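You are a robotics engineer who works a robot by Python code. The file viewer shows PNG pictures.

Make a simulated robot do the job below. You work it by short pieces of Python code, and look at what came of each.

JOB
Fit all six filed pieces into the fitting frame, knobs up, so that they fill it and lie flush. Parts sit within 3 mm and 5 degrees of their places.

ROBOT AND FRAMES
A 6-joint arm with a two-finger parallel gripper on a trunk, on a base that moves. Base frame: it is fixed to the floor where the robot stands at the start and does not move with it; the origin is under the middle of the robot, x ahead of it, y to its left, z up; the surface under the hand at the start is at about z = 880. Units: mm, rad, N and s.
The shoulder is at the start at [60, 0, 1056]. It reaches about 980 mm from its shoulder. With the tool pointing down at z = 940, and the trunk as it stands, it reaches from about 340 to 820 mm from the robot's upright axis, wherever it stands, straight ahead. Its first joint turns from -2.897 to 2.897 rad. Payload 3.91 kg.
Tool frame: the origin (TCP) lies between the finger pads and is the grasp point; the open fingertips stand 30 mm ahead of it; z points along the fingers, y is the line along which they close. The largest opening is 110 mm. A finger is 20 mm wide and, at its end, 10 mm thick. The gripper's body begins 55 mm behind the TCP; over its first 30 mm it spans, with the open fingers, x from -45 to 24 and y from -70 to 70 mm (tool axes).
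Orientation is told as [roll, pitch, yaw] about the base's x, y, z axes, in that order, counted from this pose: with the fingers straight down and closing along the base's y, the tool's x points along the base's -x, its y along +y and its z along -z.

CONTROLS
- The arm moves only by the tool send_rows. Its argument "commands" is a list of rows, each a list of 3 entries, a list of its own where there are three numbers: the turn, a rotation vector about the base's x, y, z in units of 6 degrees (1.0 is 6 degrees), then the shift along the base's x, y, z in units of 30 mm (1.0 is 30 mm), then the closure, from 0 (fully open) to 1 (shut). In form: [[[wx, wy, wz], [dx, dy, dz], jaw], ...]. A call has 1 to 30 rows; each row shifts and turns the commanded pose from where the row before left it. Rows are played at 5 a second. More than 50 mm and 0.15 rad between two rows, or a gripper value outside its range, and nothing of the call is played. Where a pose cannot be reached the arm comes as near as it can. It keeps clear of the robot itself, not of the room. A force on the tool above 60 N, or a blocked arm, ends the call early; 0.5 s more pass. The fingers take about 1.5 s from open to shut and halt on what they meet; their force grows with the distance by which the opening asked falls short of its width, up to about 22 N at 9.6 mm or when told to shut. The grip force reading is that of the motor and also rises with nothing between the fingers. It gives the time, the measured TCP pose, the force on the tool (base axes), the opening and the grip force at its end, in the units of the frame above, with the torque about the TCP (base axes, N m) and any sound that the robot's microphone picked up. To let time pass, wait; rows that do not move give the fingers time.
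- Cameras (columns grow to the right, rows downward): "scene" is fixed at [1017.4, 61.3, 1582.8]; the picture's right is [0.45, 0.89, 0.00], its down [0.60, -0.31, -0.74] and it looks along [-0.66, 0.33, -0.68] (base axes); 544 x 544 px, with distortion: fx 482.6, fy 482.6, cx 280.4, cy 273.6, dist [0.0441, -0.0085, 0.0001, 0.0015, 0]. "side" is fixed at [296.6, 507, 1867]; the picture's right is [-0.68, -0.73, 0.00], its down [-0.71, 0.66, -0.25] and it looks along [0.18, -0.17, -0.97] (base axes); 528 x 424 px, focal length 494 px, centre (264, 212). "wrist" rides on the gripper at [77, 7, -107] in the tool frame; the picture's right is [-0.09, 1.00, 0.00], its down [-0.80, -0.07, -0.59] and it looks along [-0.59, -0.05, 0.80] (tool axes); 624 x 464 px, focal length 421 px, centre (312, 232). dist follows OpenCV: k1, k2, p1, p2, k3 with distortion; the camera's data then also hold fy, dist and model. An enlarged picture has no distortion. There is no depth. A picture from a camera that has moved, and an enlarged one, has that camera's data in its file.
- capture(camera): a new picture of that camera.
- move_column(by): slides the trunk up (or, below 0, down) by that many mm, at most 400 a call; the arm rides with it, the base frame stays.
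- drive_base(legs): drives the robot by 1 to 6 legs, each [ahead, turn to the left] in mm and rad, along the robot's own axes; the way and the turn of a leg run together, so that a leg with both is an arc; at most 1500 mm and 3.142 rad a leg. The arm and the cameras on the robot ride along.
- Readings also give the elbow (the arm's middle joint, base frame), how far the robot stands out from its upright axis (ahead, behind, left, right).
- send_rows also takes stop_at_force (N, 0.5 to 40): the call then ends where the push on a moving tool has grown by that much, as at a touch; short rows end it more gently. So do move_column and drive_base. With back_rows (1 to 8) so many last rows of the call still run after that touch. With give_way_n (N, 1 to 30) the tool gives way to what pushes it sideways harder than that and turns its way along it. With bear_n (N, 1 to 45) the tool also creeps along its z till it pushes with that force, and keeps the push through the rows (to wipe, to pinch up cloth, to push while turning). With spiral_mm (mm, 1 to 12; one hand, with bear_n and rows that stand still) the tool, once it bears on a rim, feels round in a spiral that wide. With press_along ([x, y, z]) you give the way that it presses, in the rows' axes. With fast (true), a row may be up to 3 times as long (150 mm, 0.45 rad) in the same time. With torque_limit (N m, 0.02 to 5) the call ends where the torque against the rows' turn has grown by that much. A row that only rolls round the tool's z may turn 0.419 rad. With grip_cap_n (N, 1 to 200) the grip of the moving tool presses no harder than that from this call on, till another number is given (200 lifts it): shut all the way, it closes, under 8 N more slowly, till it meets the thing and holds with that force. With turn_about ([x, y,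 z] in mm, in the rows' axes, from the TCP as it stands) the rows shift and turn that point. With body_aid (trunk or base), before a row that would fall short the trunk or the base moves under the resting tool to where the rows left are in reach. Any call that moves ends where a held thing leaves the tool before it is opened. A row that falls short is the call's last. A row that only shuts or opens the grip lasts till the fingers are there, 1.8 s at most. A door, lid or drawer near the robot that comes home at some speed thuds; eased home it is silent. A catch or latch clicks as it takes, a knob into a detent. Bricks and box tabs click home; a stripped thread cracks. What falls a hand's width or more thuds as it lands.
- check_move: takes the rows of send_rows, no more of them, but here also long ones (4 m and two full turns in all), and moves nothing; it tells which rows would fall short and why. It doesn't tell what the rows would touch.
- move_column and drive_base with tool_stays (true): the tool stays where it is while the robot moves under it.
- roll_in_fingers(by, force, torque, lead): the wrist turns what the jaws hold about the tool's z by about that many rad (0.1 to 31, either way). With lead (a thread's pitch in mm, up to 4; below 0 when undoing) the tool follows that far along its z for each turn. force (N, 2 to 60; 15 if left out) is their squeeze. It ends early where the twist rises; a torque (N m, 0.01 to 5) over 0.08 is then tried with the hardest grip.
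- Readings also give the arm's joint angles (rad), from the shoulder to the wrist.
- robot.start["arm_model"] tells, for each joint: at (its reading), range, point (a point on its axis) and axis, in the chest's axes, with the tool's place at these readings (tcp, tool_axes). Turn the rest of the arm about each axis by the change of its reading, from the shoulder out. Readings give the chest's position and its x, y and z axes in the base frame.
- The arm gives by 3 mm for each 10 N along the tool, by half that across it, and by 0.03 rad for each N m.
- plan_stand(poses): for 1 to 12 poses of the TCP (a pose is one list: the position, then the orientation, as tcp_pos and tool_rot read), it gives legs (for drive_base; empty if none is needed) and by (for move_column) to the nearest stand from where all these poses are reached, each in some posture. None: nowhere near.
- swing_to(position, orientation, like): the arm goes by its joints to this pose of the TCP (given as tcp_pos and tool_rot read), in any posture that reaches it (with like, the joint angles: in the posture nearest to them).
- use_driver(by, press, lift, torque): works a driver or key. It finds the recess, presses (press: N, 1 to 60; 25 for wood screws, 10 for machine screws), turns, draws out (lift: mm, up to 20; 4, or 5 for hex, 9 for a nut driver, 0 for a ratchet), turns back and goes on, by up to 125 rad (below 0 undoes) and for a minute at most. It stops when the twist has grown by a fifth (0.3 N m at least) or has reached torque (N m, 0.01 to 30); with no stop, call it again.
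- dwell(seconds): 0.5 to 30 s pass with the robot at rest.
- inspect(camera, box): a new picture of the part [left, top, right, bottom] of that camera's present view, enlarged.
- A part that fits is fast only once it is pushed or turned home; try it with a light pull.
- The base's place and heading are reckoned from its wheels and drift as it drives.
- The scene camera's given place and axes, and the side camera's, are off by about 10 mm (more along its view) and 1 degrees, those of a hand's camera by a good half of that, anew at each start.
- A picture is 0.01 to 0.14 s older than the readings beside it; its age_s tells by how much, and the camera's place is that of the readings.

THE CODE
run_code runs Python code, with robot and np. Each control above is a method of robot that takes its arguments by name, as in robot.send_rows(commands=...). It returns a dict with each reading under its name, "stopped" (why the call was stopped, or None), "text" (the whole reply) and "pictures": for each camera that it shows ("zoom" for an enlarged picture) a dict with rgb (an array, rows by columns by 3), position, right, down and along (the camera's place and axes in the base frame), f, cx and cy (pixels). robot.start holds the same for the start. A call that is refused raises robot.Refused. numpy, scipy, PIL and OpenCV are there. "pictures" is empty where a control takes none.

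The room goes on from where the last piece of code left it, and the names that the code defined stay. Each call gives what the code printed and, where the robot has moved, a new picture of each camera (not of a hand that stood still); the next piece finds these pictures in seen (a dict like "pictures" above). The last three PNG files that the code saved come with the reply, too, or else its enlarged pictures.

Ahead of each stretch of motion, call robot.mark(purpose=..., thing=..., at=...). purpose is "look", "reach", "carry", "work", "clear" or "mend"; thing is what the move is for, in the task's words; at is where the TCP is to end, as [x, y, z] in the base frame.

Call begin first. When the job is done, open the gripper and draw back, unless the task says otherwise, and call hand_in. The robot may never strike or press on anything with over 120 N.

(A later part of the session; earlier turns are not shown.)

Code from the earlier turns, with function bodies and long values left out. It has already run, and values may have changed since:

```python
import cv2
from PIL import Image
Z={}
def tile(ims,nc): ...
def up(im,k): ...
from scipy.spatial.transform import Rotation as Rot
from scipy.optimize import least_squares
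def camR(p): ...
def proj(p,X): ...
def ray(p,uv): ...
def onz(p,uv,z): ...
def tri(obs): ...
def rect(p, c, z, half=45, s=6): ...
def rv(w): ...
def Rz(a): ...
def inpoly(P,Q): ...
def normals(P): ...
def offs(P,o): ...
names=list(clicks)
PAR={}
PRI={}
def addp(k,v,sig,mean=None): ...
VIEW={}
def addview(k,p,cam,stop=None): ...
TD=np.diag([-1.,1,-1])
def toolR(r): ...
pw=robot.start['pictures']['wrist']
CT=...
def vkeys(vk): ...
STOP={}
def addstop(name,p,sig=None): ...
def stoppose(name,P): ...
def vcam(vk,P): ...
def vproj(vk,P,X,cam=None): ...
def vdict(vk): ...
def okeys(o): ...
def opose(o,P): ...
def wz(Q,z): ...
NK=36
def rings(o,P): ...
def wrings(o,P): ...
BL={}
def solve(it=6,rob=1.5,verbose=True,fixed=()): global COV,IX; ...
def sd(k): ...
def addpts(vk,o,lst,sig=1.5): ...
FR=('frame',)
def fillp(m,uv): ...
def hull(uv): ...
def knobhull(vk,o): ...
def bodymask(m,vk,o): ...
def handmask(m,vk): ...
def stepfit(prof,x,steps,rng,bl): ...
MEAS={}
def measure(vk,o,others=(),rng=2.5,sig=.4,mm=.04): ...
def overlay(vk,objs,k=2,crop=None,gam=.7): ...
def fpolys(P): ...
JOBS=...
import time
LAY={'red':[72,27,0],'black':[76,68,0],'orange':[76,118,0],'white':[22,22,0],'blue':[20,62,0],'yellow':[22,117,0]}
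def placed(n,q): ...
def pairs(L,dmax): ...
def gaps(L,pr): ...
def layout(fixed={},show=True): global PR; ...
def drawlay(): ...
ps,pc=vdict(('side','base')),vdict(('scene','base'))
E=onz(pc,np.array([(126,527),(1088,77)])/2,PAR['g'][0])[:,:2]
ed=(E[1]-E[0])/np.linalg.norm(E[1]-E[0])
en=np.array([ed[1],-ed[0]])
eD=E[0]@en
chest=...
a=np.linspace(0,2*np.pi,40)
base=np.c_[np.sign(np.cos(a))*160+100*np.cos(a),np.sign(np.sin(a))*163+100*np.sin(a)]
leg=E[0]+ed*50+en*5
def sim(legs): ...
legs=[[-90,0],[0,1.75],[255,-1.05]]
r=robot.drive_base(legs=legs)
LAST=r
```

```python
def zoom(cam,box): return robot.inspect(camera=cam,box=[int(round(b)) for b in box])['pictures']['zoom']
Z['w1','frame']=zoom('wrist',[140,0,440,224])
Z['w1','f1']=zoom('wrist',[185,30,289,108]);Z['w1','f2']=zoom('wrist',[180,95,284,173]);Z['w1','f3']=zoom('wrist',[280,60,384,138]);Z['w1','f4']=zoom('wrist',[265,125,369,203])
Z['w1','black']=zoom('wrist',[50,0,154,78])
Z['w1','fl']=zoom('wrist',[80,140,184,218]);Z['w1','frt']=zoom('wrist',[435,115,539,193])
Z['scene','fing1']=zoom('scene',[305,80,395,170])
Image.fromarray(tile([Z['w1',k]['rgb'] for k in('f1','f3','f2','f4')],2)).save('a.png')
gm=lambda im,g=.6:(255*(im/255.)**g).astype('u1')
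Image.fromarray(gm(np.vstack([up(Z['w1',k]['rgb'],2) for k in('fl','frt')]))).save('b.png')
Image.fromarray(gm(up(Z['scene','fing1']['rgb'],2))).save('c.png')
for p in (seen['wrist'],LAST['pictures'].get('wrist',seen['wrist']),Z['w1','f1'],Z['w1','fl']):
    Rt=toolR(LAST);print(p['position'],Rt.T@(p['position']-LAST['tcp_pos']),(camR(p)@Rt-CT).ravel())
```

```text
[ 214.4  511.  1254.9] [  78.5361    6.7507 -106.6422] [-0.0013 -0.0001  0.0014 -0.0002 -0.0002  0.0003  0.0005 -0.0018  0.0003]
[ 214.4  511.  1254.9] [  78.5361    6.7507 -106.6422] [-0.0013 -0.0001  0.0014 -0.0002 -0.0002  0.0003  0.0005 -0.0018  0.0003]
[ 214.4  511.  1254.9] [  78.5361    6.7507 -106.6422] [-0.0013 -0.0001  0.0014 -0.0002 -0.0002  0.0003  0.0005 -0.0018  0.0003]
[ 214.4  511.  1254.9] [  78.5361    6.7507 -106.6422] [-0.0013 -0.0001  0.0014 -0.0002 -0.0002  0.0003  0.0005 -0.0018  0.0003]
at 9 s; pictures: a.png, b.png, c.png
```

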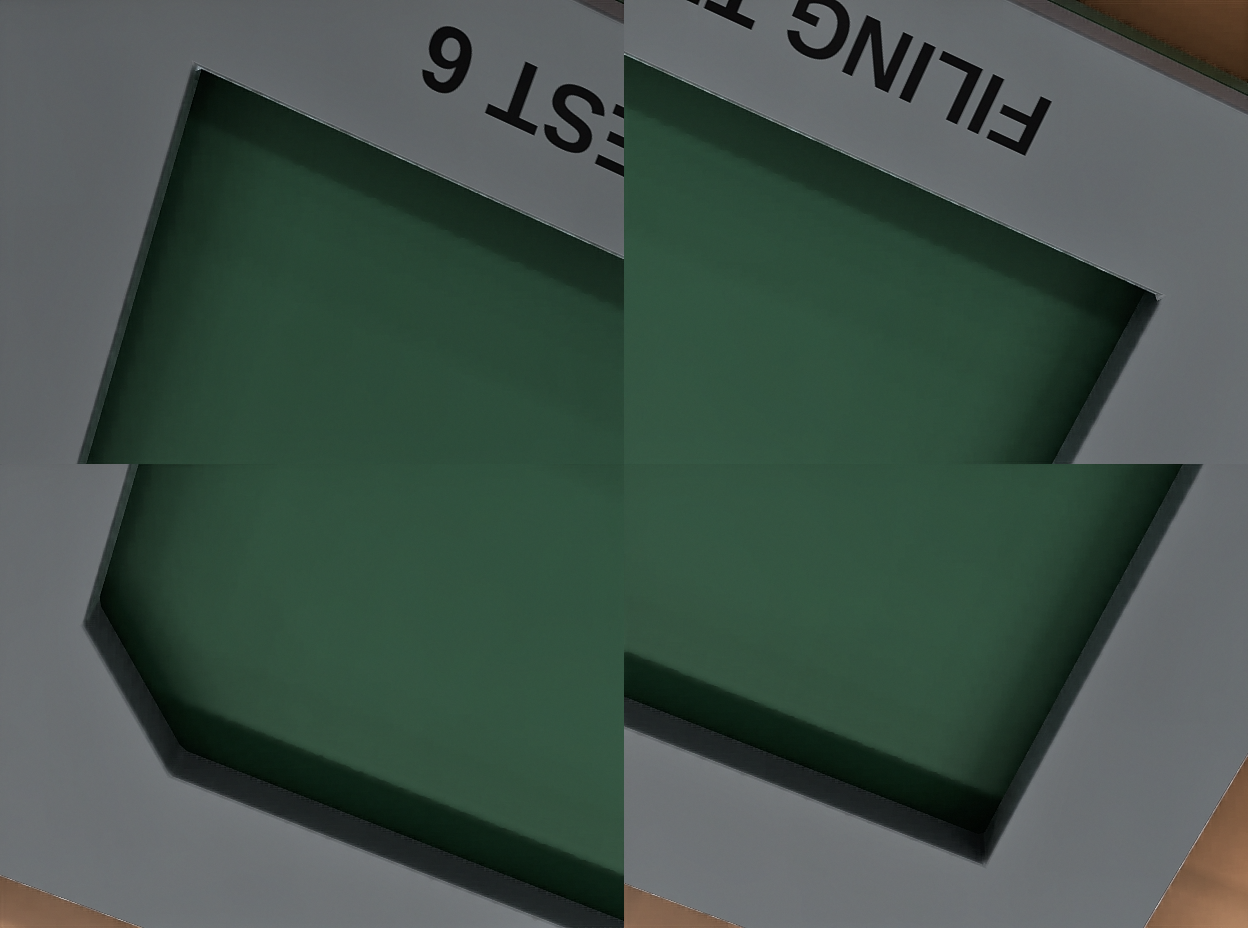

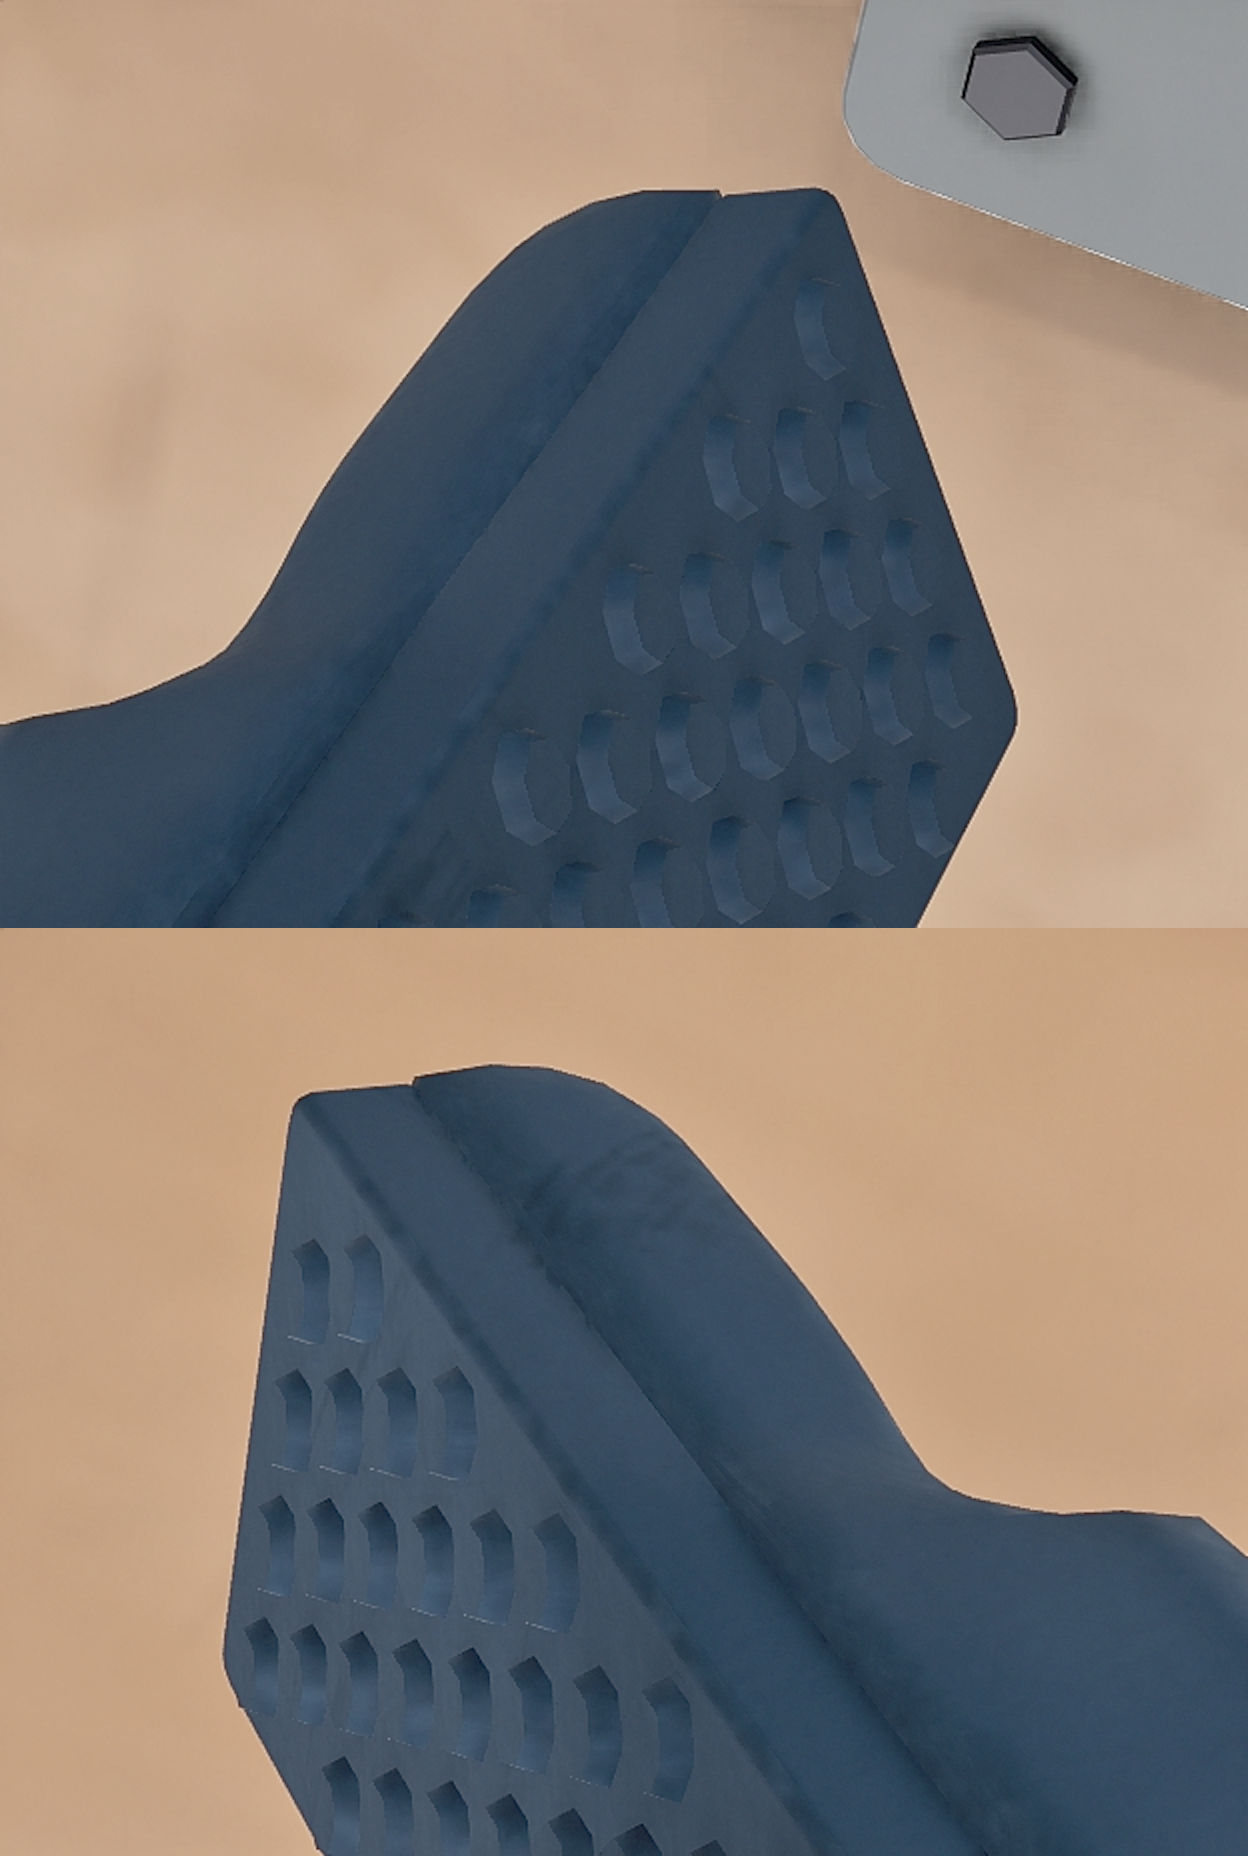

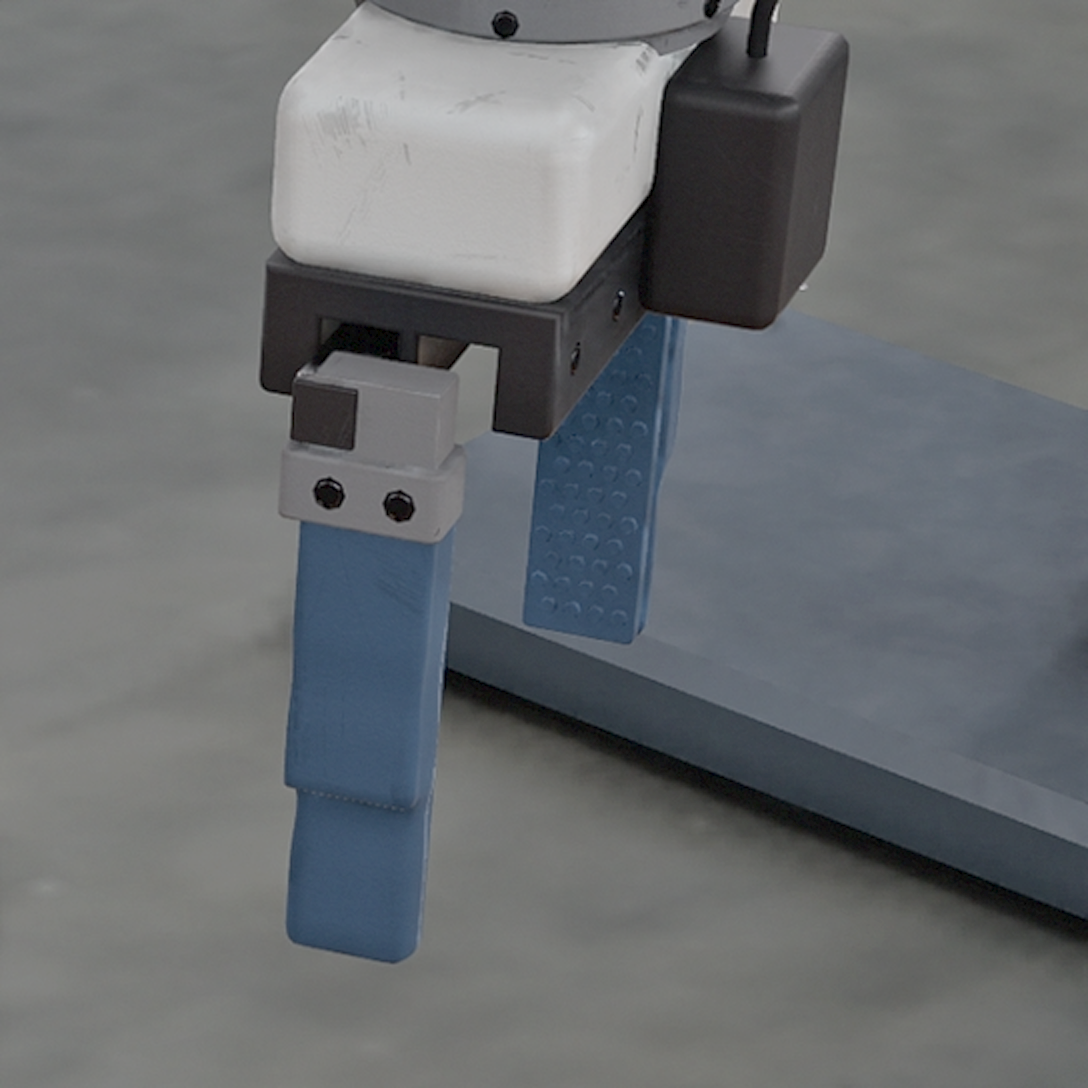

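```python
CP=np.array([77.4,6.8,-107.1])
RD={}
def addstop(name,p,r,sig=None):
    R1=camR(p).T@CT;R2=toolR(r);R=Rot.from_matrix([R1,R2]).mean().as_matrix()
    t=((np.array(p['position'])-R@CP)+np.array(r['tcp_pos']))/2;STOP[name]=(R,t);RD[name]=(p,r)
    addp('s_'+name,np.zeros(6),sig if sig is not None else [.4,.4,.4,.0012,.0012,.0012])
addstop('w0',pw,robot.start,[8,8,.4,.0012,.0012,.015])
addstop('w1',seen['wrist'],LAST)
for c in('cam_side','cam_scene'): PRI[c]=(np.zeros(6),np.array([14,14,17,.02,.02,.02]))
for k in Z:
    if k[0]=='w1': addview(k,Z[k],'wrist','w1');VIEW[k]['width']=110
addview(('scene','fing1'),Z['scene','fing1'],'scene','w1')
addp('fing',[10,55,30],[.5,.3,.5])
def addfing(vk,lst,sig):
    st=VIEW[vk]['stop']
    def fn(P):
        R,t=stoppose(st,P);X=np.array([np.array([a,b,1])*P['fing'] for a,b,_ in lst])@R.T+t
        return ((vproj(vk,P,X)-np.array([u for *_,u in lst])/2)/sig).ravel()
    BL['fing',vk]=(vkeys(vk)+['s_'+st,'fing'],fn)
addfing(('w1','fl'),[(1,-1,(835,186)),(-1,-1,(1025,722))],4)
addfing(('w1','frt'),[(1,1,(294,166)),(-1,1,(221,744))],4)
addfing(('scene','fing1'),[(1,1,(522,625)),(-1,1,(632,645))],1.5)
addpts(('w1','f1'),FR,[(0,0,(195,64))]);addpts(('w1','f3'),FR,[(0,1,(538,297))]);addpts(('w1','f4'),FR,[(0,2,(363,400))]);addpts(('w1','f2'),FR,[(0,3,(171,311)),(0,4,(83,160))])
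solve(6,rob=1e3);solve(3)
def rep(*ks):
    for k in ks or [k for k in PAR if k[:2]!='sh']: print(k,PAR[k],'+-',sd(k))
rep()
for k in BL:
    if k[0]in('fing','pt'): print(k,BL[k][1](PAR).round(1))
Image.fromarray(overlay(('w1','frame'),[FR])).save('a.png')
Rf,tf=opose(FR,PAR)
def frect(vk,c,z,half,s):
    n=int(2*half*s); g=(np.arange(n)+.5)/s-half;A,B=np.meshgrid(g,g);Rf,tf=opose(FR,PAR)
    uv=vproj(vk,PAR,np.c_[(c[0]+A).ravel(),(c[1]-B).ravel(),np.full(A.size,z)]@Rf.T+tf)-.5
    return cv2.remap(VIEW[vk]['p']['rgb'],uv[:,0].reshape(n,n).astype('f4'),uv[:,1].reshape(n,n).astype('f4'),cv2.INTER_CUBIC)
for k,b in {'s0':[150,0,254,78],'s1':[340,65,444,143],'s2':[280,160,384,238],'s3':[140,100,244,178]}.items():
    Z['w1',k]=zoom('wrist',b);addview(('w1',k),Z['w1',k],'wrist','w1');VIEW['w1',k]['width']=110
addview(('w1','full'),seen['wrist'],'wrist','w1')
SC=(onz(vdict(('w1','full')),[(200,11),(396.5,103),(333.5,211),(165,147.5)],PAR['g'][0]+19)-tf)@Rf;print(SC)
Image.fromarray(gm(np.hstack([frect(('w1','s%d'%i),SC[i],19,8,22) for i in range(4)]))).save('b.png')
```

```text
n 1098 med 0.14 out 0.0
n 1098 med 0.13 out 0.0
t_red [760.901  331.9859   1.2514] +- [2.2641 1.7525 0.0163]
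t_orange [657.3223 335.3401   1.8723] +- [1.8769 1.5178 0.018 ]
t_white [595.4857 173.5159   3.2998] +- [1.9183 1.8515 0.0177]
t_blue [389.7904  97.0326   1.9577] +- [1.6058 1.9615 0.0139]
t_yellow [700.8449 533.2081   0.8424] +- [1.881  1.4328 0.0147]
t_black [343.3669 392.0247  -2.3569] +- [0.8964 0.8939 0.015 ]
cam_side [-4.9571  5.1376  9.5421  0.0022 -0.0045 -0.0066] +- [0.7578 1.3685 2.8944 0.0008 0.0009 0.0028]
cam_scene [-7.6634  4.7771 -4.3197 -0.0013  0.0133 -0.0005] +- [2.7084 1.4355 4.0185 0.0003 0.0022 0.002 ]
cam_wrist [ 2.293   3.6768  0.3759  0.0078 -0.0027 -0.0046] +- [0.5389 0.4622 0.7878 0.002  0.003  0.0019]
g [881.0971   9.2087   0.8092  21.9201   5.8542] +- [1.3836 0.0645 0.0244 0.1098 0.032 ]
fr [324.215  498.4976   0.1818] +- [0.7317 0.6594 0.0028]
fg [ 92.4015 138.2536  18.449   16.7171  28.272    9.1651  30.2323] +- [0.389  0.5792 0.1445 0.1383 0.1476 0.2896 0.1545]
s_w0 [ 2.1151 -1.3574  0.1477 -0.     -0.0004 -0.004 ] +- [1.7014 2.1798 0.3732 0.0012 0.0011 0.0026]
s_w1 [-0.0042  0.0037 -0.142  -0.0002  0.0002  0.0001] +- [0.3992 0.3992 0.3729 0.0011 0.0012 0.0012]
fing [ 9.7552 55.3249 30.0115] +- [0.1304 0.2376 0.4972]
('fing', ('w1', 'fl')) [ 0.2 -0.2  0.3 -0. ]
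('fing', ('w1', 'frt')) [-0.2  0.1 -0.3  0.3]
('fing', ('scene', 'fing1')) [-0.1 -0.4 -0.3 -0.2]
('pt', ('w1', 'f1'), ('frame',)) [-0.2  0. ]
('pt', ('w1', 'f3'), ('frame',)) [ 0.9 -0.7]
('pt', ('w1', 'f4'), ('frame',)) [-0.8  0.2]
('pt', ('w1', 'f2'), ('frame',)) [-0.4 -0.3  0.7  0.6]
[[-15.7443 -17.7556  19.    ]
 [-15.1409 155.3952  19.    ]
 [107.9751 154.6846  19.    ]
 [107.6243 -17.6583  19.    ]]
at 9 s; pictures: a.png, b.png
```

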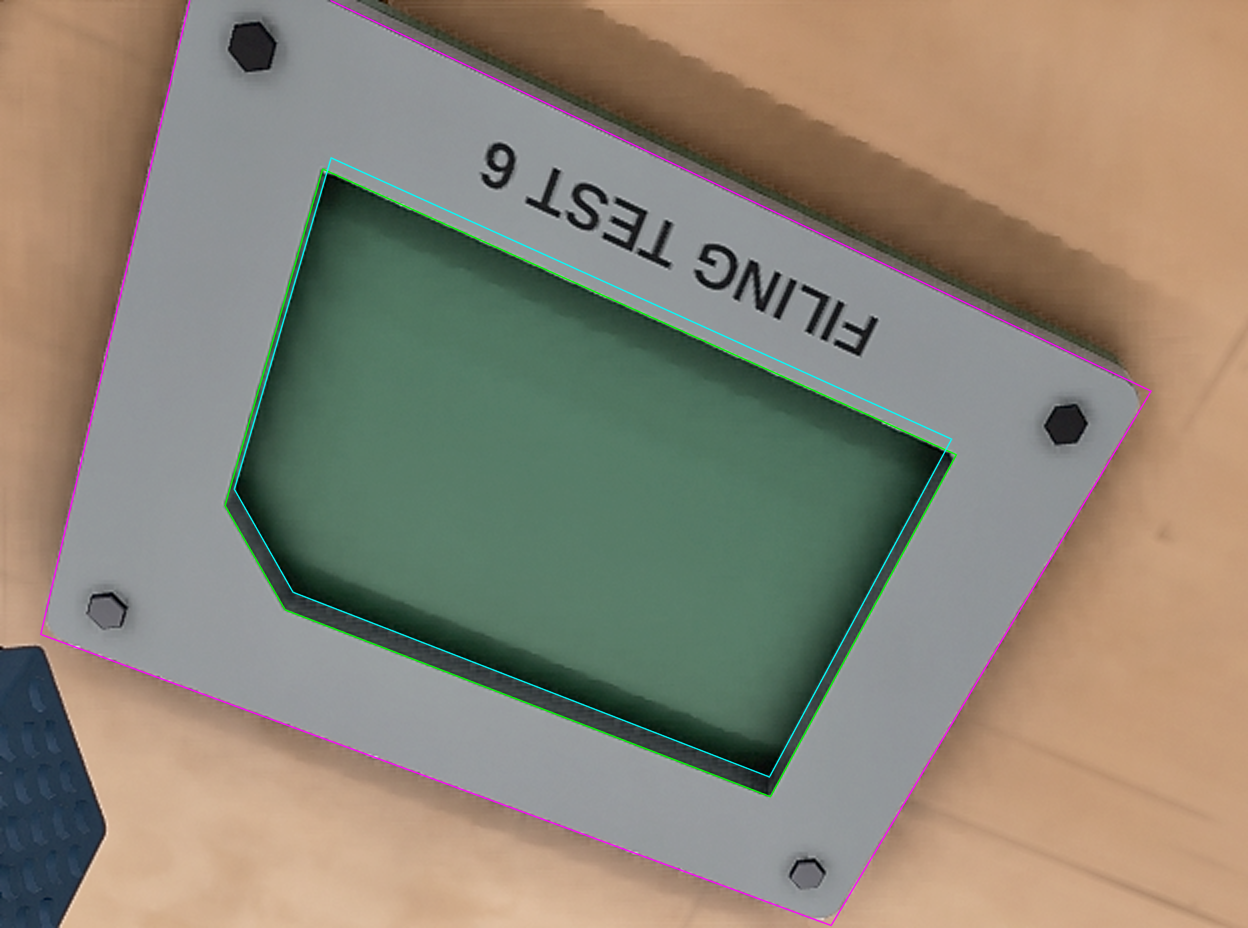

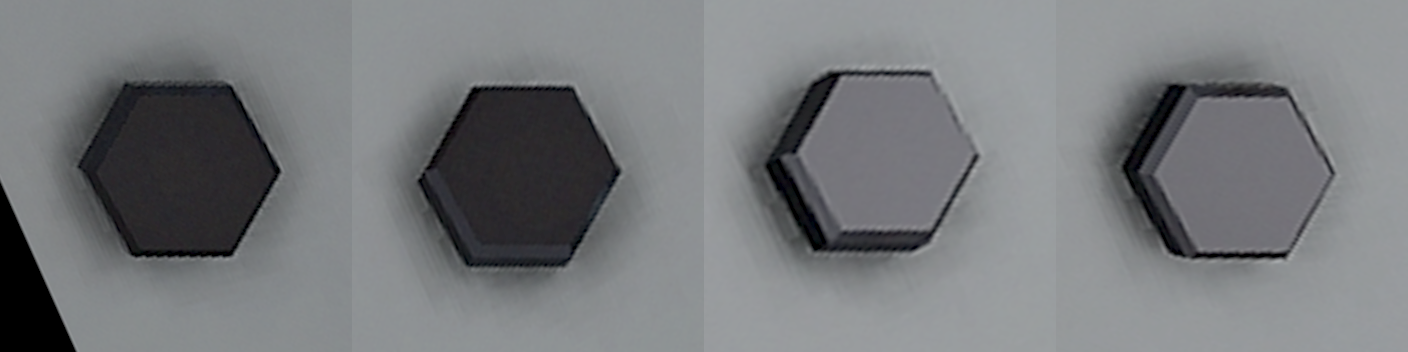

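```python
addp('fe',[.5,.5,4.5,2.,.6],[.4,.4,.5,.7,.3])  # rim chamfer, outer chamfer, screw radius, height, chamfer
addp('fs',[-15.4,-17.3,107.9,155.3],2)
_ok=okeys
def okeys(o):
    if o[0]=='frame': return ['fr','fg','g','fe','fs']
    return _ok(o)
HX=np.c_[np.cos(-np.arange(6)*np.pi/3),np.sin(-np.arange(6)*np.pi/3)]
_rg=rings
def rings(o,P):
    if o[0]!='frame': return _rg(o,P)
    I,O=fpolys(P);I=I[::-1];h=P['fg'][3];d=P['fg'][5];e,e2,r,hs,cs=P['fe'];x0,y0,x1,y1=P['fs']
    R=[wz(offs(I,-e),h),wz(I,h-e),wz(I,h-d),wz(offs(O,-e2),h),wz(O,h-e2),wz(O,h-d)]
    for c in((x0,y0),(x0,y1),(x1,y1),(x1,y0)): R+=[wz(HX*(r-cs)+c,h+hs),wz(HX*r+c,h+hs-cs),wz(HX*r+c,h)]
    return R
def measure(vk,o,others=(),rng=2.5,sig=.4,mm=.04):
    v=VIEW[vk];img=v['img'];h,w=img.shape[:2];cam=vcam(vk,PAR)
    W=wrings(o,PAR);U=[vproj(vk,PAR,r,cam) for r in W]
    sc=v['p']['f']/((W[0].mean(0)-cam[1])@cam[0][2])
    m=np.zeros((h,w),'u1');handmask(m,vk)
    for q in others:
        if q==o or q[0]=='frame': continue
        if o[0]=='frame' or o[1][0]!='h' or np.linalg.norm((opose(q,PAR)[1]-cam[1])[:2])<np.linalg.norm((opose(o,PAR)[1]-cam[1])[:2]): fillp(m,knobhull(vk,q))
        if q[1][0]=='h': bodymask(m,vk,q)
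    ker=cv2.getStructuringElement(cv2.MORPH_ELLIPSE,(9,9))
    mk=cv2.dilate(m,ker)
    if o[0]!='frame': fillp(m,knobhull(vk,o))
    mt=cv2.dilate(m,ker); mb=m.copy()
    if o[0]!='frame': fillp(mb,U[1])
    if o[0]=='frame' or o[1][0]=='f':
        t=np.zeros_like(m);fillp(t,vproj(vk,PAR,wrings(FR,PAR)[1]));mb|=1-t
        for q in others:
            if q[0]!='frame' and q!=o: bodymask(mb,vk,q)
    mb=cv2.dilate(mb,ker)
    out=[]
    def seg(ri,i,extra,mask,s0,endpx=4,mx=4,mn=5):
        n_=len(U[ri]);a,b=U[ri][i],U[ri][(i+1)%n_];L=np.linalg.norm(b-a)
        if L<2*endpx+1.5 or L>2e4: return
        d=(b-a)/L;nn=np.array([d[1],-d[0]])
        ts=np.arange(endpx,L-endpx,1.);q=a+ts[:,None]*d
        ok=(q[:,0]>10)&(q[:,0]<w-10)&(q[:,1]>10)&(q[:,1]<h-10);q=q[ok]
        q=q[mask[q[:,1].astype(int),q[:,0].astype(int)]==0]
        if len(q)<mn: return
        for qq in np.array_split(q,int(np.clip(len(q)//14,1,mx))):
            c=qq.mean(0);steps=[0.]
            if extra is not None:
                a2,b2=U[extra][i],U[extra][(i+1)%n_];d2=(b2-a2)/np.linalg.norm(b2-a2)
                steps.append((a2-c)@np.array([d2[1],-d2[0]]))
            x=np.arange(min(steps)-rng-2,max(steps)+rng+2.01,.5)
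            G=(qq[:,None,:]+x[None,:,None]*nn-.5).astype('f4')
            prof=cv2.remap(img,G[...,0],G[...,1],cv2.INTER_LINEAR,borderMode=cv2.BORDER_REPLICATE).mean(0).astype(float)
            r=stepfit(prof,x,steps,rng,.65)
            if r: out.append((ri,ri if extra is None else extra,i,*(c+nn*(r[0]+np.mean(steps))),s0*np.hypot(sig,mm*sc)*(1+10/r[1])))
    def part(r0,s0,epmm,bottom,mbot,mx=4):
        n_=len(U[r0])
        for i in range(n_):
            j=(i+1)%n_;d=U[r0][j]-U[r0][i];d/=np.linalg.norm(d);nn=np.array([d[1],-d[0]])
            e1=((U[r0+1][i]+U[r0+1][j])/2-U[r0][i])@nn; e2=((U[r0+2][i]+U[r0+2][j])/2-U[r0][i])@nn-e1
            ep=max(3.5,epmm*sc);cl=1 if(e2>4 or e2<.3) else 3
            if e1>rng+3: seg(r0,i,None,mt,s0,ep,mx);seg(r0+1,i,None,mt,s0*cl,ep,mx)
            elif e1>1: seg(r0,i,r0+1,mt,s0*1.2*cl,ep,mx)
            else: seg(r0,i,None,mt,s0*1.2,ep,mx)
            if e2>rng+3 and bottom: seg(r0+2,i,None,mbot,s0*bottom,ep,mx)
    if o[0]=='frame':
        part(0,1.3,1.5,1.3,mb,6);part(3,1.5,8,0,mt,6)
        for k in range(4): part(6+3*k,1.5,.4,1,mt,1)
    else:
        part(0,1,.8,1.5,mb)
        for i in range(NK): seg(3,i,None,mk,2.5,0,1,2)
    BL.pop(('pt',vk,o),None);BL.pop(('e',vk,o),None)
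    if not out: return 0
    M=np.array(out);MEAS[vk,o]=M;ln=np.array([len(r) for r in W]);st=np.r_[0,np.cumsum(ln)]
    r1,r2,ii=M[:,:3].astype(int).T;i1=st[r1]+ii;j1=st[r1]+(ii+1)%ln[r1];i2=st[r2]+ii;j2=st[r2]+(ii+1)%ln[r2]
    def fn(P):
        U=vproj(vk,P,wcat(o,P));a=(U[i1]+U[i2])/2;b=(U[j1]+U[j2])/2;d=b-a;e=M[:,3:5]-a
        return (e[:,0]*d[:,1]-e[:,1]*d[:,0])/np.linalg.norm(d,axis=1)/M[:,5]
    BL['e',vk,o]=(vkeys(vk)+okeys(o),fn);return len(M)
_C={}
def wcat(o,P):
    k=(o,)+tuple(P[q].tobytes() for q in okeys(o))
    if k not in _C:
        if len(_C)>5000:_C.clear()
        _C[k]=np.concatenate(wrings(o,P))
    return _C[k]
PAR['fg'][:2]-=.5;PAR['fr'][:2]+=Rz(PAR['fr'][2])[:2,:2]@[.25,.25];PAR['fg'][[4,6]]+=.5
JOBS+=[(('w1',k),FR,()) for k in('f1','f2','f3','f4','s0','s1','s2','s3')]+[(('w1','black'),('black','t_black'),())]
t0=time.time()
for rng in(5,3,2,2):
    print([measure(*j,rng=rng if j[0][0]=='w1' else min(rng,3)) for j in JOBS]);solve(3)
print(time.time()-t0);rep();layout()
Image.fromarray(tile([overlay(('w1',k),[FR],1) for k in('s0','s1','s3','s2')],2)).save('a.png')
Image.fromarray(overlay(('w1','black'),[('black','t_black')])).save('b.png')
```

```text
[64, 61, 62, 67, 66, 64, 75, 76, 70, 65, 79, 71, 52, 63, 76, 13, 36, 24, 36, 29, 36, 42, 48, 35]
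n 1322 med 0.13 out 0.007
[64, 61, 62, 65, 66, 63, 75, 76, 71, 65, 79, 70, 52, 63, 76, 12, 36, 24, 36, 24, 36, 42, 48, 42]
n 1320 med 0.14 out 0.002
[65, 63, 71, 69, 69, 61, 75, 75, 70, 66, 84, 72, 52, 63, 78, 19, 42, 24, 36, 35, 30, 42, 53, 42]
n 1368 med 0.14 out 0.0
[65, 64, 71, 69, 69, 61, 75, 76, 70, 65, 84, 71, 52, 63, 77, 19, 41, 24, 36, 34, 35, 42, 53, 42]
n 1370 med 0.12 out 0.0
4.716274261474609
t_red [761.2162 331.4894   1.2512] +- [2.0469 1.5263 0.0163]
t_orange [657.6049 334.8434   1.8719] +- [1.6903 1.3186 0.018 ]
t_white [595.6993 172.9557   3.2995] +- [1.7214 1.6557 0.0176]
t_blue [389.8659  96.5461   1.9586] +- [1.4198 1.7688 0.0139]
t_yellow [701.1731 532.7907   0.8423] +- [1.703  1.1968 0.0146]
t_black [343.4913 391.622   -2.357 ] +- [0.7423 0.764  0.0148]
cam_side [-5.0285  4.6342  9.3208  0.0023 -0.0047 -0.0068] +- [0.7445 1.265  2.6346 0.0008 0.0008 0.0025]
cam_scene [-8.1034  5.2256 -4.8962 -0.0015  0.0132 -0.0006] +- [2.3949 1.3384 3.655  0.0003 0.0019 0.0018]
cam_wrist [ 2.5149  3.7163  0.5275  0.0075 -0.0014 -0.0046] +- [0.3444 0.3968 0.7307 0.0014 0.002  0.0018]
g [880.9283   9.2056   0.8163  21.9181   5.8543] +- [1.24   0.0602 0.0177 0.102  0.0302]
fr [324.6013 498.4872   0.181 ] +- [0.5647 0.5088 0.0025]
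fg [ 91.7649 137.6305  18.475   16.7393  29.1277   8.6388  31.1216] +- [0.35   0.5176 0.0925 0.1385 0.4089 0.0922 0.4099]
s_w0 [ 2.173  -1.6821  0.215   0.0002 -0.0006 -0.0039] +- [1.557  1.9771 0.3601 0.0011 0.0011 0.0023]
s_w1 [-0.005   0.0054 -0.2092 -0.0005  0.0002  0.0001] +- [0.3992 0.3992 0.3598 0.0011 0.0011 0.0012]
fing [ 9.7449 55.2778 30.0109] +- [0.1288 0.2213 0.4972]
fe [0.3702 0.492  4.5842 2.033  0.5187] +- [0.0616 0.3931 0.156  0.6796 0.2817]
fs [-15.2962 -17.8024 108.0171 155.5589] +- [0.2098 0.1435 0.5637 0.618 ]
gap pp, pf [0.2988 0.2367] rms 0.117 min -0.07 max 0.7
Traceback (most recent call last):
  File "code17", line 91, in <module>
    Image.fromarray(tile([overlay(('w1',k),[FR],1) for k in('s0','s1','s3','s2')],2)).save('a.png')
                          ~~~~~~~^^^^^^^^^^^^^^^^^
  File "code10", line 100, in overlay
    cv2.polylines(im,[np.round(uv*8).astype('i4')],True,[(0,255,0),(0,255,255),(255,0,255),(255,255,255)][ri],1,cv2.LINE_AA,3)
                                                        ~~~~~~~~~~~~~~~~~~~~~~~~~~~~~~~~~~~~~~~~~~~~~~~~~^^^^
IndexError: list index out of range
at 9 s; pictures: none, as the robot has not moved
```

```python
def overlay(vk,objs,k=2,crop=None,gam=.7,lines=True):
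    im=up((255*(VIEW[vk]['img']/255)**gam).astype('u1'),k)
    for o in objs:
        for ri,r in enumerate(wrings(o,PAR) if lines else []):
            uv=np.clip(vproj(vk,PAR,r)*k-.5,-2e4,2e4)
            cv2.polylines(im,[np.round(uv*8).astype('i4')],True,[(0,255,0),(0,255,255),(255,0,255)][ri%3],1,cv2.LINE_AA,3)
        if ('e',vk,o) in BL:
            rr=BL['e',vk,o][1](PAR)
            for m,e in zip(MEAS[vk,o],rr): cv2.circle(im,tuple(int(t) for t in np.round((m[3:5]*k-.5)*8)),14,(255,255,0) if abs(e)<2 else (255,0,0),-1,cv2.LINE_AA,3)
    if crop: im=im[crop[1]*k:crop[3]*k,crop[0]*k:crop[2]*k]
    return im
R_,t_=stoppose('w1',PAR);CMD={'p':t_.copy(),'R':R_@TD,'j':0.}
def mkrows(pts,Rt,jaw=None,vmax=42,wmax=.135,nmin=3,rot=(0,1),jw=(0,.8)):
    # smooth Bezier path from the commanded pose through control points pts
    C=np.array([CMD['p']]+[np.array(p,float) for p in pts]);u=np.linspace(0,1,400)[:,None]
    from math import comb
    n=len(C)-1;B=sum(comb(n,i)*u**i*(1-u)**(n-i)*C[i] for i in range(n+1))
    s=np.r_[0,np.cumsum(np.linalg.norm(np.diff(B,axis=0),axis=1))];L=s[-1];s=s/L if L>1e-9 else u[:,0]
    w=Rot.from_matrix(Rt@CMD['R'].T).as_rotvec();jaw=CMD['j'] if jaw is None else jaw
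    def ease(t,a=.3):
        t=np.clip(t,0,1);v=1/(1-a);return np.where(t<a,v*t*t/2/a,np.where(t>1-a,1-v*(1-t)**2/2/a,v*(t-a/2)))
    for N in range(nmin,61):
        t=np.arange(N+1)/N;e=ease(t);P=np.c_[[np.interp(e,s,B[:,i]) for i in range(3)]].T;a=ease((t-rot[0])/(rot[1]-rot[0]),.15)
        if np.linalg.norm(np.diff(P,axis=0),axis=1).max()<=vmax and np.diff(a).max()*np.linalg.norm(w)<=wmax: break
    J=CMD['j']+(jaw-CMD['j'])*np.clip((t-jw[0])/(jw[1]-jw[0]),0,1)
    return [[list(w*(a[i+1]-a[i])/np.radians(6)),list((P[i+1]-P[i])/30),float(J[i+1])] for i in range(N)]
def send(rows,**kw):
    global LAST
    r=robot.send_rows(commands=[[[float(x) for x in a],[float(x) for x in b],float(c)] for a,b,c in rows],**kw);LAST=r
    for a,b,c in rows: CMD['p']=CMD['p']+30*np.array(b);CMD['R']=rv(np.array(a)*np.radians(6))@CMD['R'];CMD['j']=c
    print(len(rows),'rows t',r['time_s'],'stopped',r['stopped'],'| tcp',r['tcp_pos'],r['tool_rot'],'| cmd',CMD['p'].round(2),Rot.from_matrix(CMD['R']).as_euler('xyz').round(4),'| F',r['contact_force'],r['wrist_torque'],'w',r['width'],r['grip_force'])
    return r
JO=1-34/110
PSI={'yellow':-.11}
def delta(n): return (PAR['fr'][2]+LAY[n][2]-PAR['t_'+n][2]+np.pi)%(2*np.pi)-np.pi
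def zg(): return PAR['g'][0]+PAR['g'][1]+33.5
n='yellow';g=np.r_[PAR['t_'+n][:2],zg()];yg=PSI[n]-delta(n);print(g,yg)
rows=mkrows([g+[-60,0,170],g+[0,0,60]],Rz(yg),JO)
print(robot.check_move(commands=rows)['text'])
robot.mark(purpose='reach',thing='yellow filed piece',at=[float(x) for x in g])
r=send(rows);print(r['text'])
```

```text
[701.1731 532.7907 923.6339] 0.549012984765559
every row is in reach
16 rows t 12.2 stopped None | tcp [701.5, 533.2, 985.2] [0.003, 0.0, 0.544] | cmd [701.17 532.79 983.63] [0.    0.    0.549] | F [0.4, -0.3, 0.0] [0.04, 0.0, 0.03] w 33.7 0.0
time_s: 12.2
tcp_pos: [701.5, 533.2, 985.2]
tool_rot: [0.003, 0.0, 0.544]
contact_force: [0.4, -0.3, 0.0]
wrist_torque: [0.04, 0.0, 0.03]
width: 33.7
grip_force: 0.0
joint angles: [0.325, 0.953, 0.0, 0.901, 0.002, 1.288, -0.182]
elbow: [360.8, 400.6, 1258.2]
joints allow a turn about the tool's z of: [3.142, -2.793]
trunk travel left (down, up): [-481.0, 129.0]
robot x, y, heading: [-12.3, 236.2, 0.693]
stands out: [786.0, 260.0, 263.0, 286.0]
chest position: [-11.3, 238.3, 1055.7]
chest axes: [[0.7704, 0.6376, -0.0002], [-0.6376, 0.7704, 0.0], [0.0001, 0.0001, 1.0]]
at 12 s; pictures: scene, wrist, side
```

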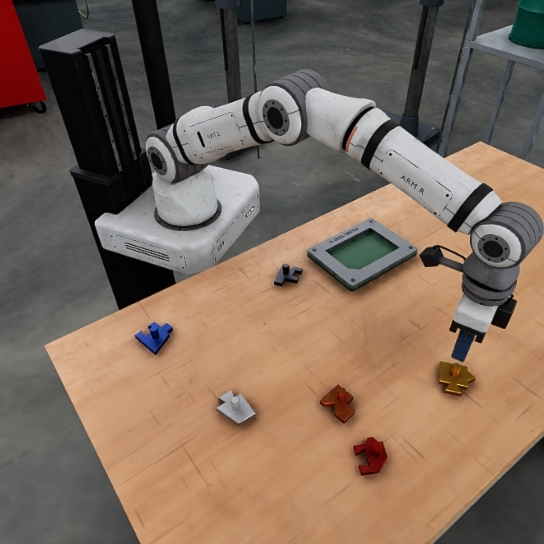

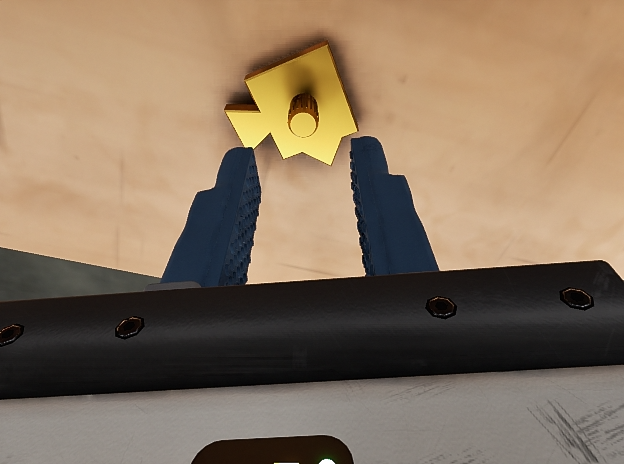

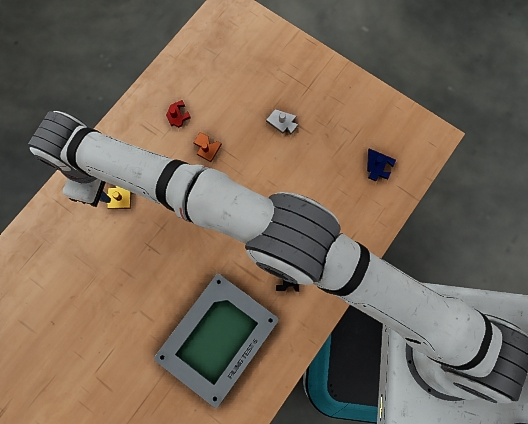

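```python
def coarse(vk,o,others=(),rg=40,rots=(0,)):
    v=VIEW[vk];img=cv2.GaussianBlur(np.sqrt(v['img'])*16,(0,0),1.5);h,w=img.shape[:2]
    gx=cv2.Sobel(img,-1,1,0)/8;gy=cv2.Sobel(img,-1,0,1)/8
    m=np.zeros((h,w),'u1');handmask(m,vk)
    for q in set(others)|{o}:
        if q[0]!='frame':
            fillp(m,knobhull(vk,q))
            if q!=o and q[1][0]=='h': bodymask(m,vk,q)
    best=None;R0,t0=opose(o,PAR)
    for a in rots:
        U=[vproj(vk,PAR,r@(R0@Rz(a)).T+t0) for r in rings(o,PAR)];P=[];Nn=[]
        for r0 in (range(0,len(U),3) if o[0]=='frame' else [0]):
            for i in range(len(U[r0])):
                j=(i+1)%len(U[r0]);d=U[r0+1][j]-U[r0+1][i];L=np.linalg.norm(d);d/=L;nn=np.array([d[1],-d[0]])
                for ri in [r0,r0+1]+([r0+2] if (U[r0+2][i]-U[r0+1][i])@nn>3 and (o[0]=='frame' or o[1][0]!='f') else []):
                    q=U[ri][i]+np.linspace(.05,.95,max(2,int(min(L,3000)/12)))[:,None]*(U[ri][j]-U[ri][i]);P+=list(q);Nn+=[nn]*len(q)
        acc=np.zeros((2*rg+1,2*rg+1));GX=np.pad(gx,((rg,rg),(rg,rg),(0,0)));GY=np.pad(gy,((rg,rg),(rg,rg),(0,0)))
        for q,nn in zip(P,Nn):
            x,y=int(q[0]),int(q[1])
            if 0<=x<w and 0<=y<h and not m[y,x]:
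                acc+=np.minimum(np.linalg.norm(GX[y:y+2*rg+1,x:x+2*rg+1]*nn[0]+GY[y:y+2*rg+1,x:x+2*rg+1]*nn[1],axis=2),20)**.7
        iy,ix=np.unravel_index(acc.argmax(),acc.shape)
        if best is None or acc.max()>best[0]: best=(acc.max(),a,np.array([ix-rg,iy-rg]),U)
    _,a,s,U=best
    lst=[(1,i,u+s) for i,u in enumerate(U[1])]
    if o[0]=='frame': lst=[(ri,i,u+s) for ri in(1,7,10,13,16) for i,u in enumerate(U[ri][:5 if ri==1 else 1]) if -50<u[0]<w+50 and -50<u[1]<h+50]
    addpts(vk,o,lst,2);return a,s
NS=[1]
def newstop():
    NS[0]+=1;st='w%d'%NS[0];p=robot.capture(camera='wrist')['pictures']['wrist']
    addstop(st,p,LAST);addview((st,'full'),p,'wrist',st);VIEW[st,'full']['width']=LAST['width'];CMDS[st]=(CMD['p'].copy(),CMD['R'].copy());return st
CMDS={}
def wzoom(st,key,box):
    addview((st,key),zoom('wrist',box),'wrist',st);VIEW[st,key]['width']=LAST['width'];return (st,key)
def fitbox(c,w):
    h=w*464/624;x=np.clip(c[0]-w/2,0,624-w);y=np.clip(c[1]-h/2,0,464-h);return [x,y,x+w,y+h]
def tiles(st,o,key,mg=6):
    U=vproj((st,'full'),PAR,wcat(o,PAR));lo=np.maximum(U.min(0)-mg,0);hi=np.minimum(U.max(0)+mg,[624,290]);out=[]
    w=max(104,(hi-lo)[0]/2+6,((hi-lo)[1]/2+6)*624/464);h=w*464/624
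    for iy,y in enumerate((lo[1]+h/2,hi[1]-h/2)):
        for ix,x in enumerate((lo[0]+w/2,hi[0]-w/2)): out.append(wzoom(st,'%s%d%d'%(key,iy,ix),fitbox((x,y),w)))
    return out
def whole(st,o,key,mg=15):
    U=vproj((st,'full'),PAR,wcat(o,PAR));lo=U.min(0)-mg;hi=U.max(0)+mg
    return wzoom(st,key,fitbox((lo+hi)/2,min(620,max((hi-lo)[0],(hi-lo)[1]*624/464))))
def stoprep(st):
    R,t=stoppose(st,PAR);p,Rc=CMDS[st];print(st,'vision tcp',t.round(2),'-cmd',(t-p).round(2),Rot.from_matrix(R@TD@Rc.T).as_rotvec().round(4),'s',PAR['s_'+st])
def look_piece(n):
    st=newstop();o=(n,'t_'+n);vk=whole(st,o,n);print(coarse(vk,o));solve(3,rob=20,verbose=False)
    for rng in(5,3): measure(vk,o,rng=rng);solve(2,verbose=False)
    T=tiles(st,o,n);js=[(k,o,()) for k in T];BL.pop(('e',vk,o));JOBS.extend(js)
    for rng in(4,2.5,2):
        c=[measure(*j,rng=rng) for j in js];solve(2,verbose=rng==2)
    print(c,'rms',[BL['e',k,o][1](PAR).std().round(2) for k in T if ('e',k,o) in BL]);stoprep(st);rep('t_'+n,'g','cam_wrist');layout()
    Image.fromarray(tile([overlay(k,[o],1) for k in T],2)).save('a.png');return st
st=look_piece('yellow')
```

```text
(0, array([-12,  11]))
n 1578 med 0.11 out 0.0
[23, 18, 88, 79] rms [np.float64(0.08), np.float64(0.12), np.float64(0.09), np.float64(0.1)]
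w2 vision tcp [701.72 531.77 984.71] -cmd [ 0.54 -1.02  1.08] [ 0.0021  0.0014 -0.0029] s [-0.2003  0.085  -0.1202  0.0001 -0.      0.0004]
t_yellow [703.9165 531.914    0.8398] +- [0.4641 0.4163 0.0143]
g [879.5878   9.2634   0.8161  22.0305   5.8571] +- [0.7541 0.0454 0.0106 0.0625 0.0156]
cam_wrist [ 2.6311  3.757  -0.2167  0.0078 -0.0007 -0.0051] +- [0.274  0.378  0.5889 0.0012 0.0014 0.0012]
gap pp, pf [0.3115 0.229 ] rms 0.112 min -0.04 max 0.67
at 12 s; pictures: a.png
```

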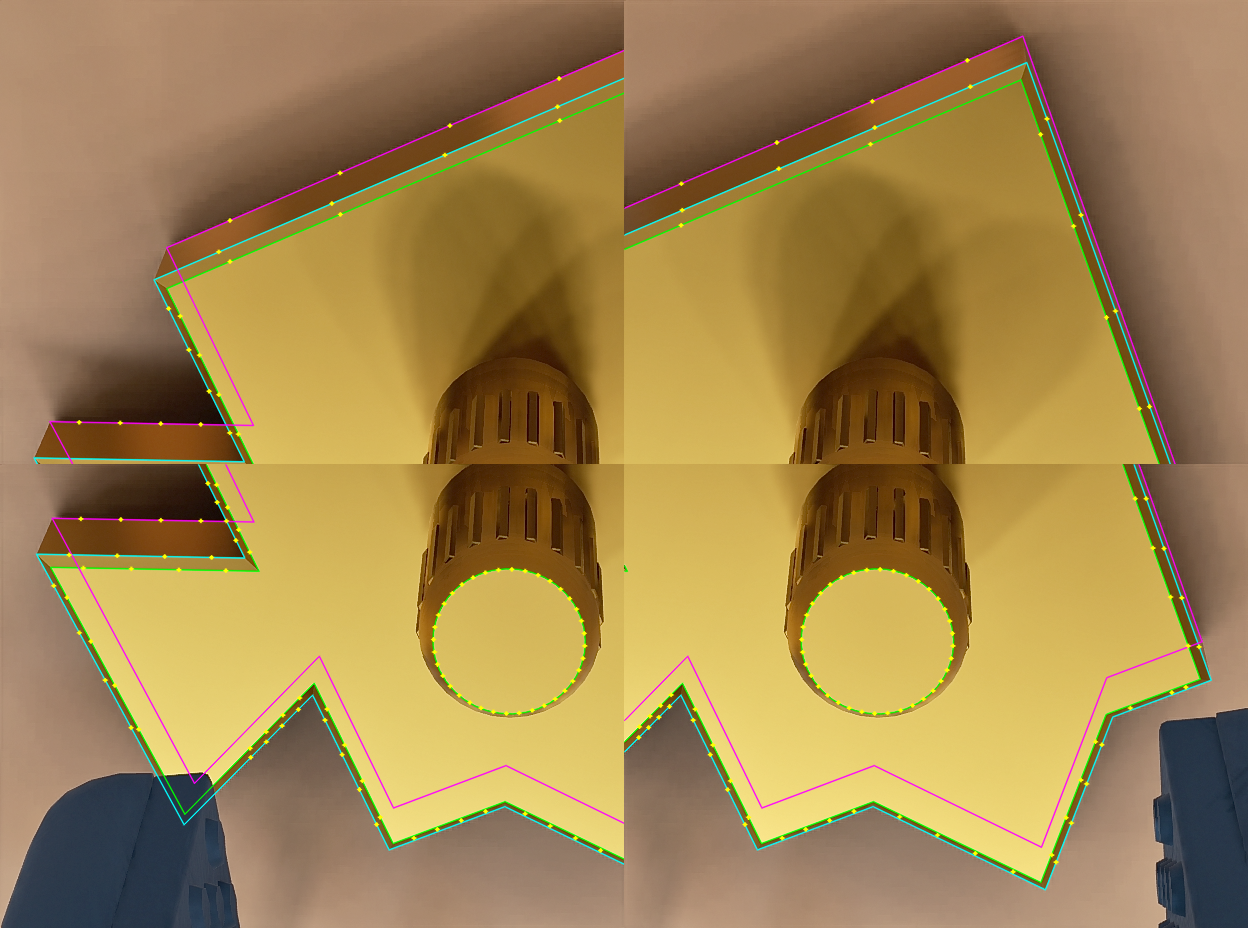

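```python
measure.__defaults__=((),2.5,.17,.012)
def remeasure(rng=2):
    for j in JOBS: measure(*j,rng=rng)
    solve(3)
remeasure()
def grasp(n,st):
    R,t=stoppose(st,PAR);g=np.r_[PAR['t_'+n][:2],zg()];d=g-t;print('shift',d)
    e=Rot.from_matrix(R@TD@CMD['R'].T).as_rotvec();G=R@TD
    tilt=np.cross(G[:,2],[0,0,1.]);Rt=rv(tilt*.7)@CMD['R'];p=CMD['p']+d
    rows=mkrows([p+[0,0,-d[2]*.6],p],Rt,vmax=18)+[[[0,0,0],[0,0,0],CMD['j']],[[0,0,0],[0,0,0],1.]]
    return send(rows)
r=grasp('yellow',st)
```

```text
n 1582 med 0.23 out 0.023
shift [  2.2392   0.1449 -62.3363]
7 rows t 14.2 stopped None | tcp [703.2, 532.7, 921.5] [-0.005, -0.005, 0.547] | cmd [703.41 532.94 921.3 ] [-0.0015  0.0002  0.549 ] | F [0.1, 0.0, -0.2] [0.04, 0.06, 0.0] w 13.4 21.6
at 14 s; pictures: scene, wrist, side
```

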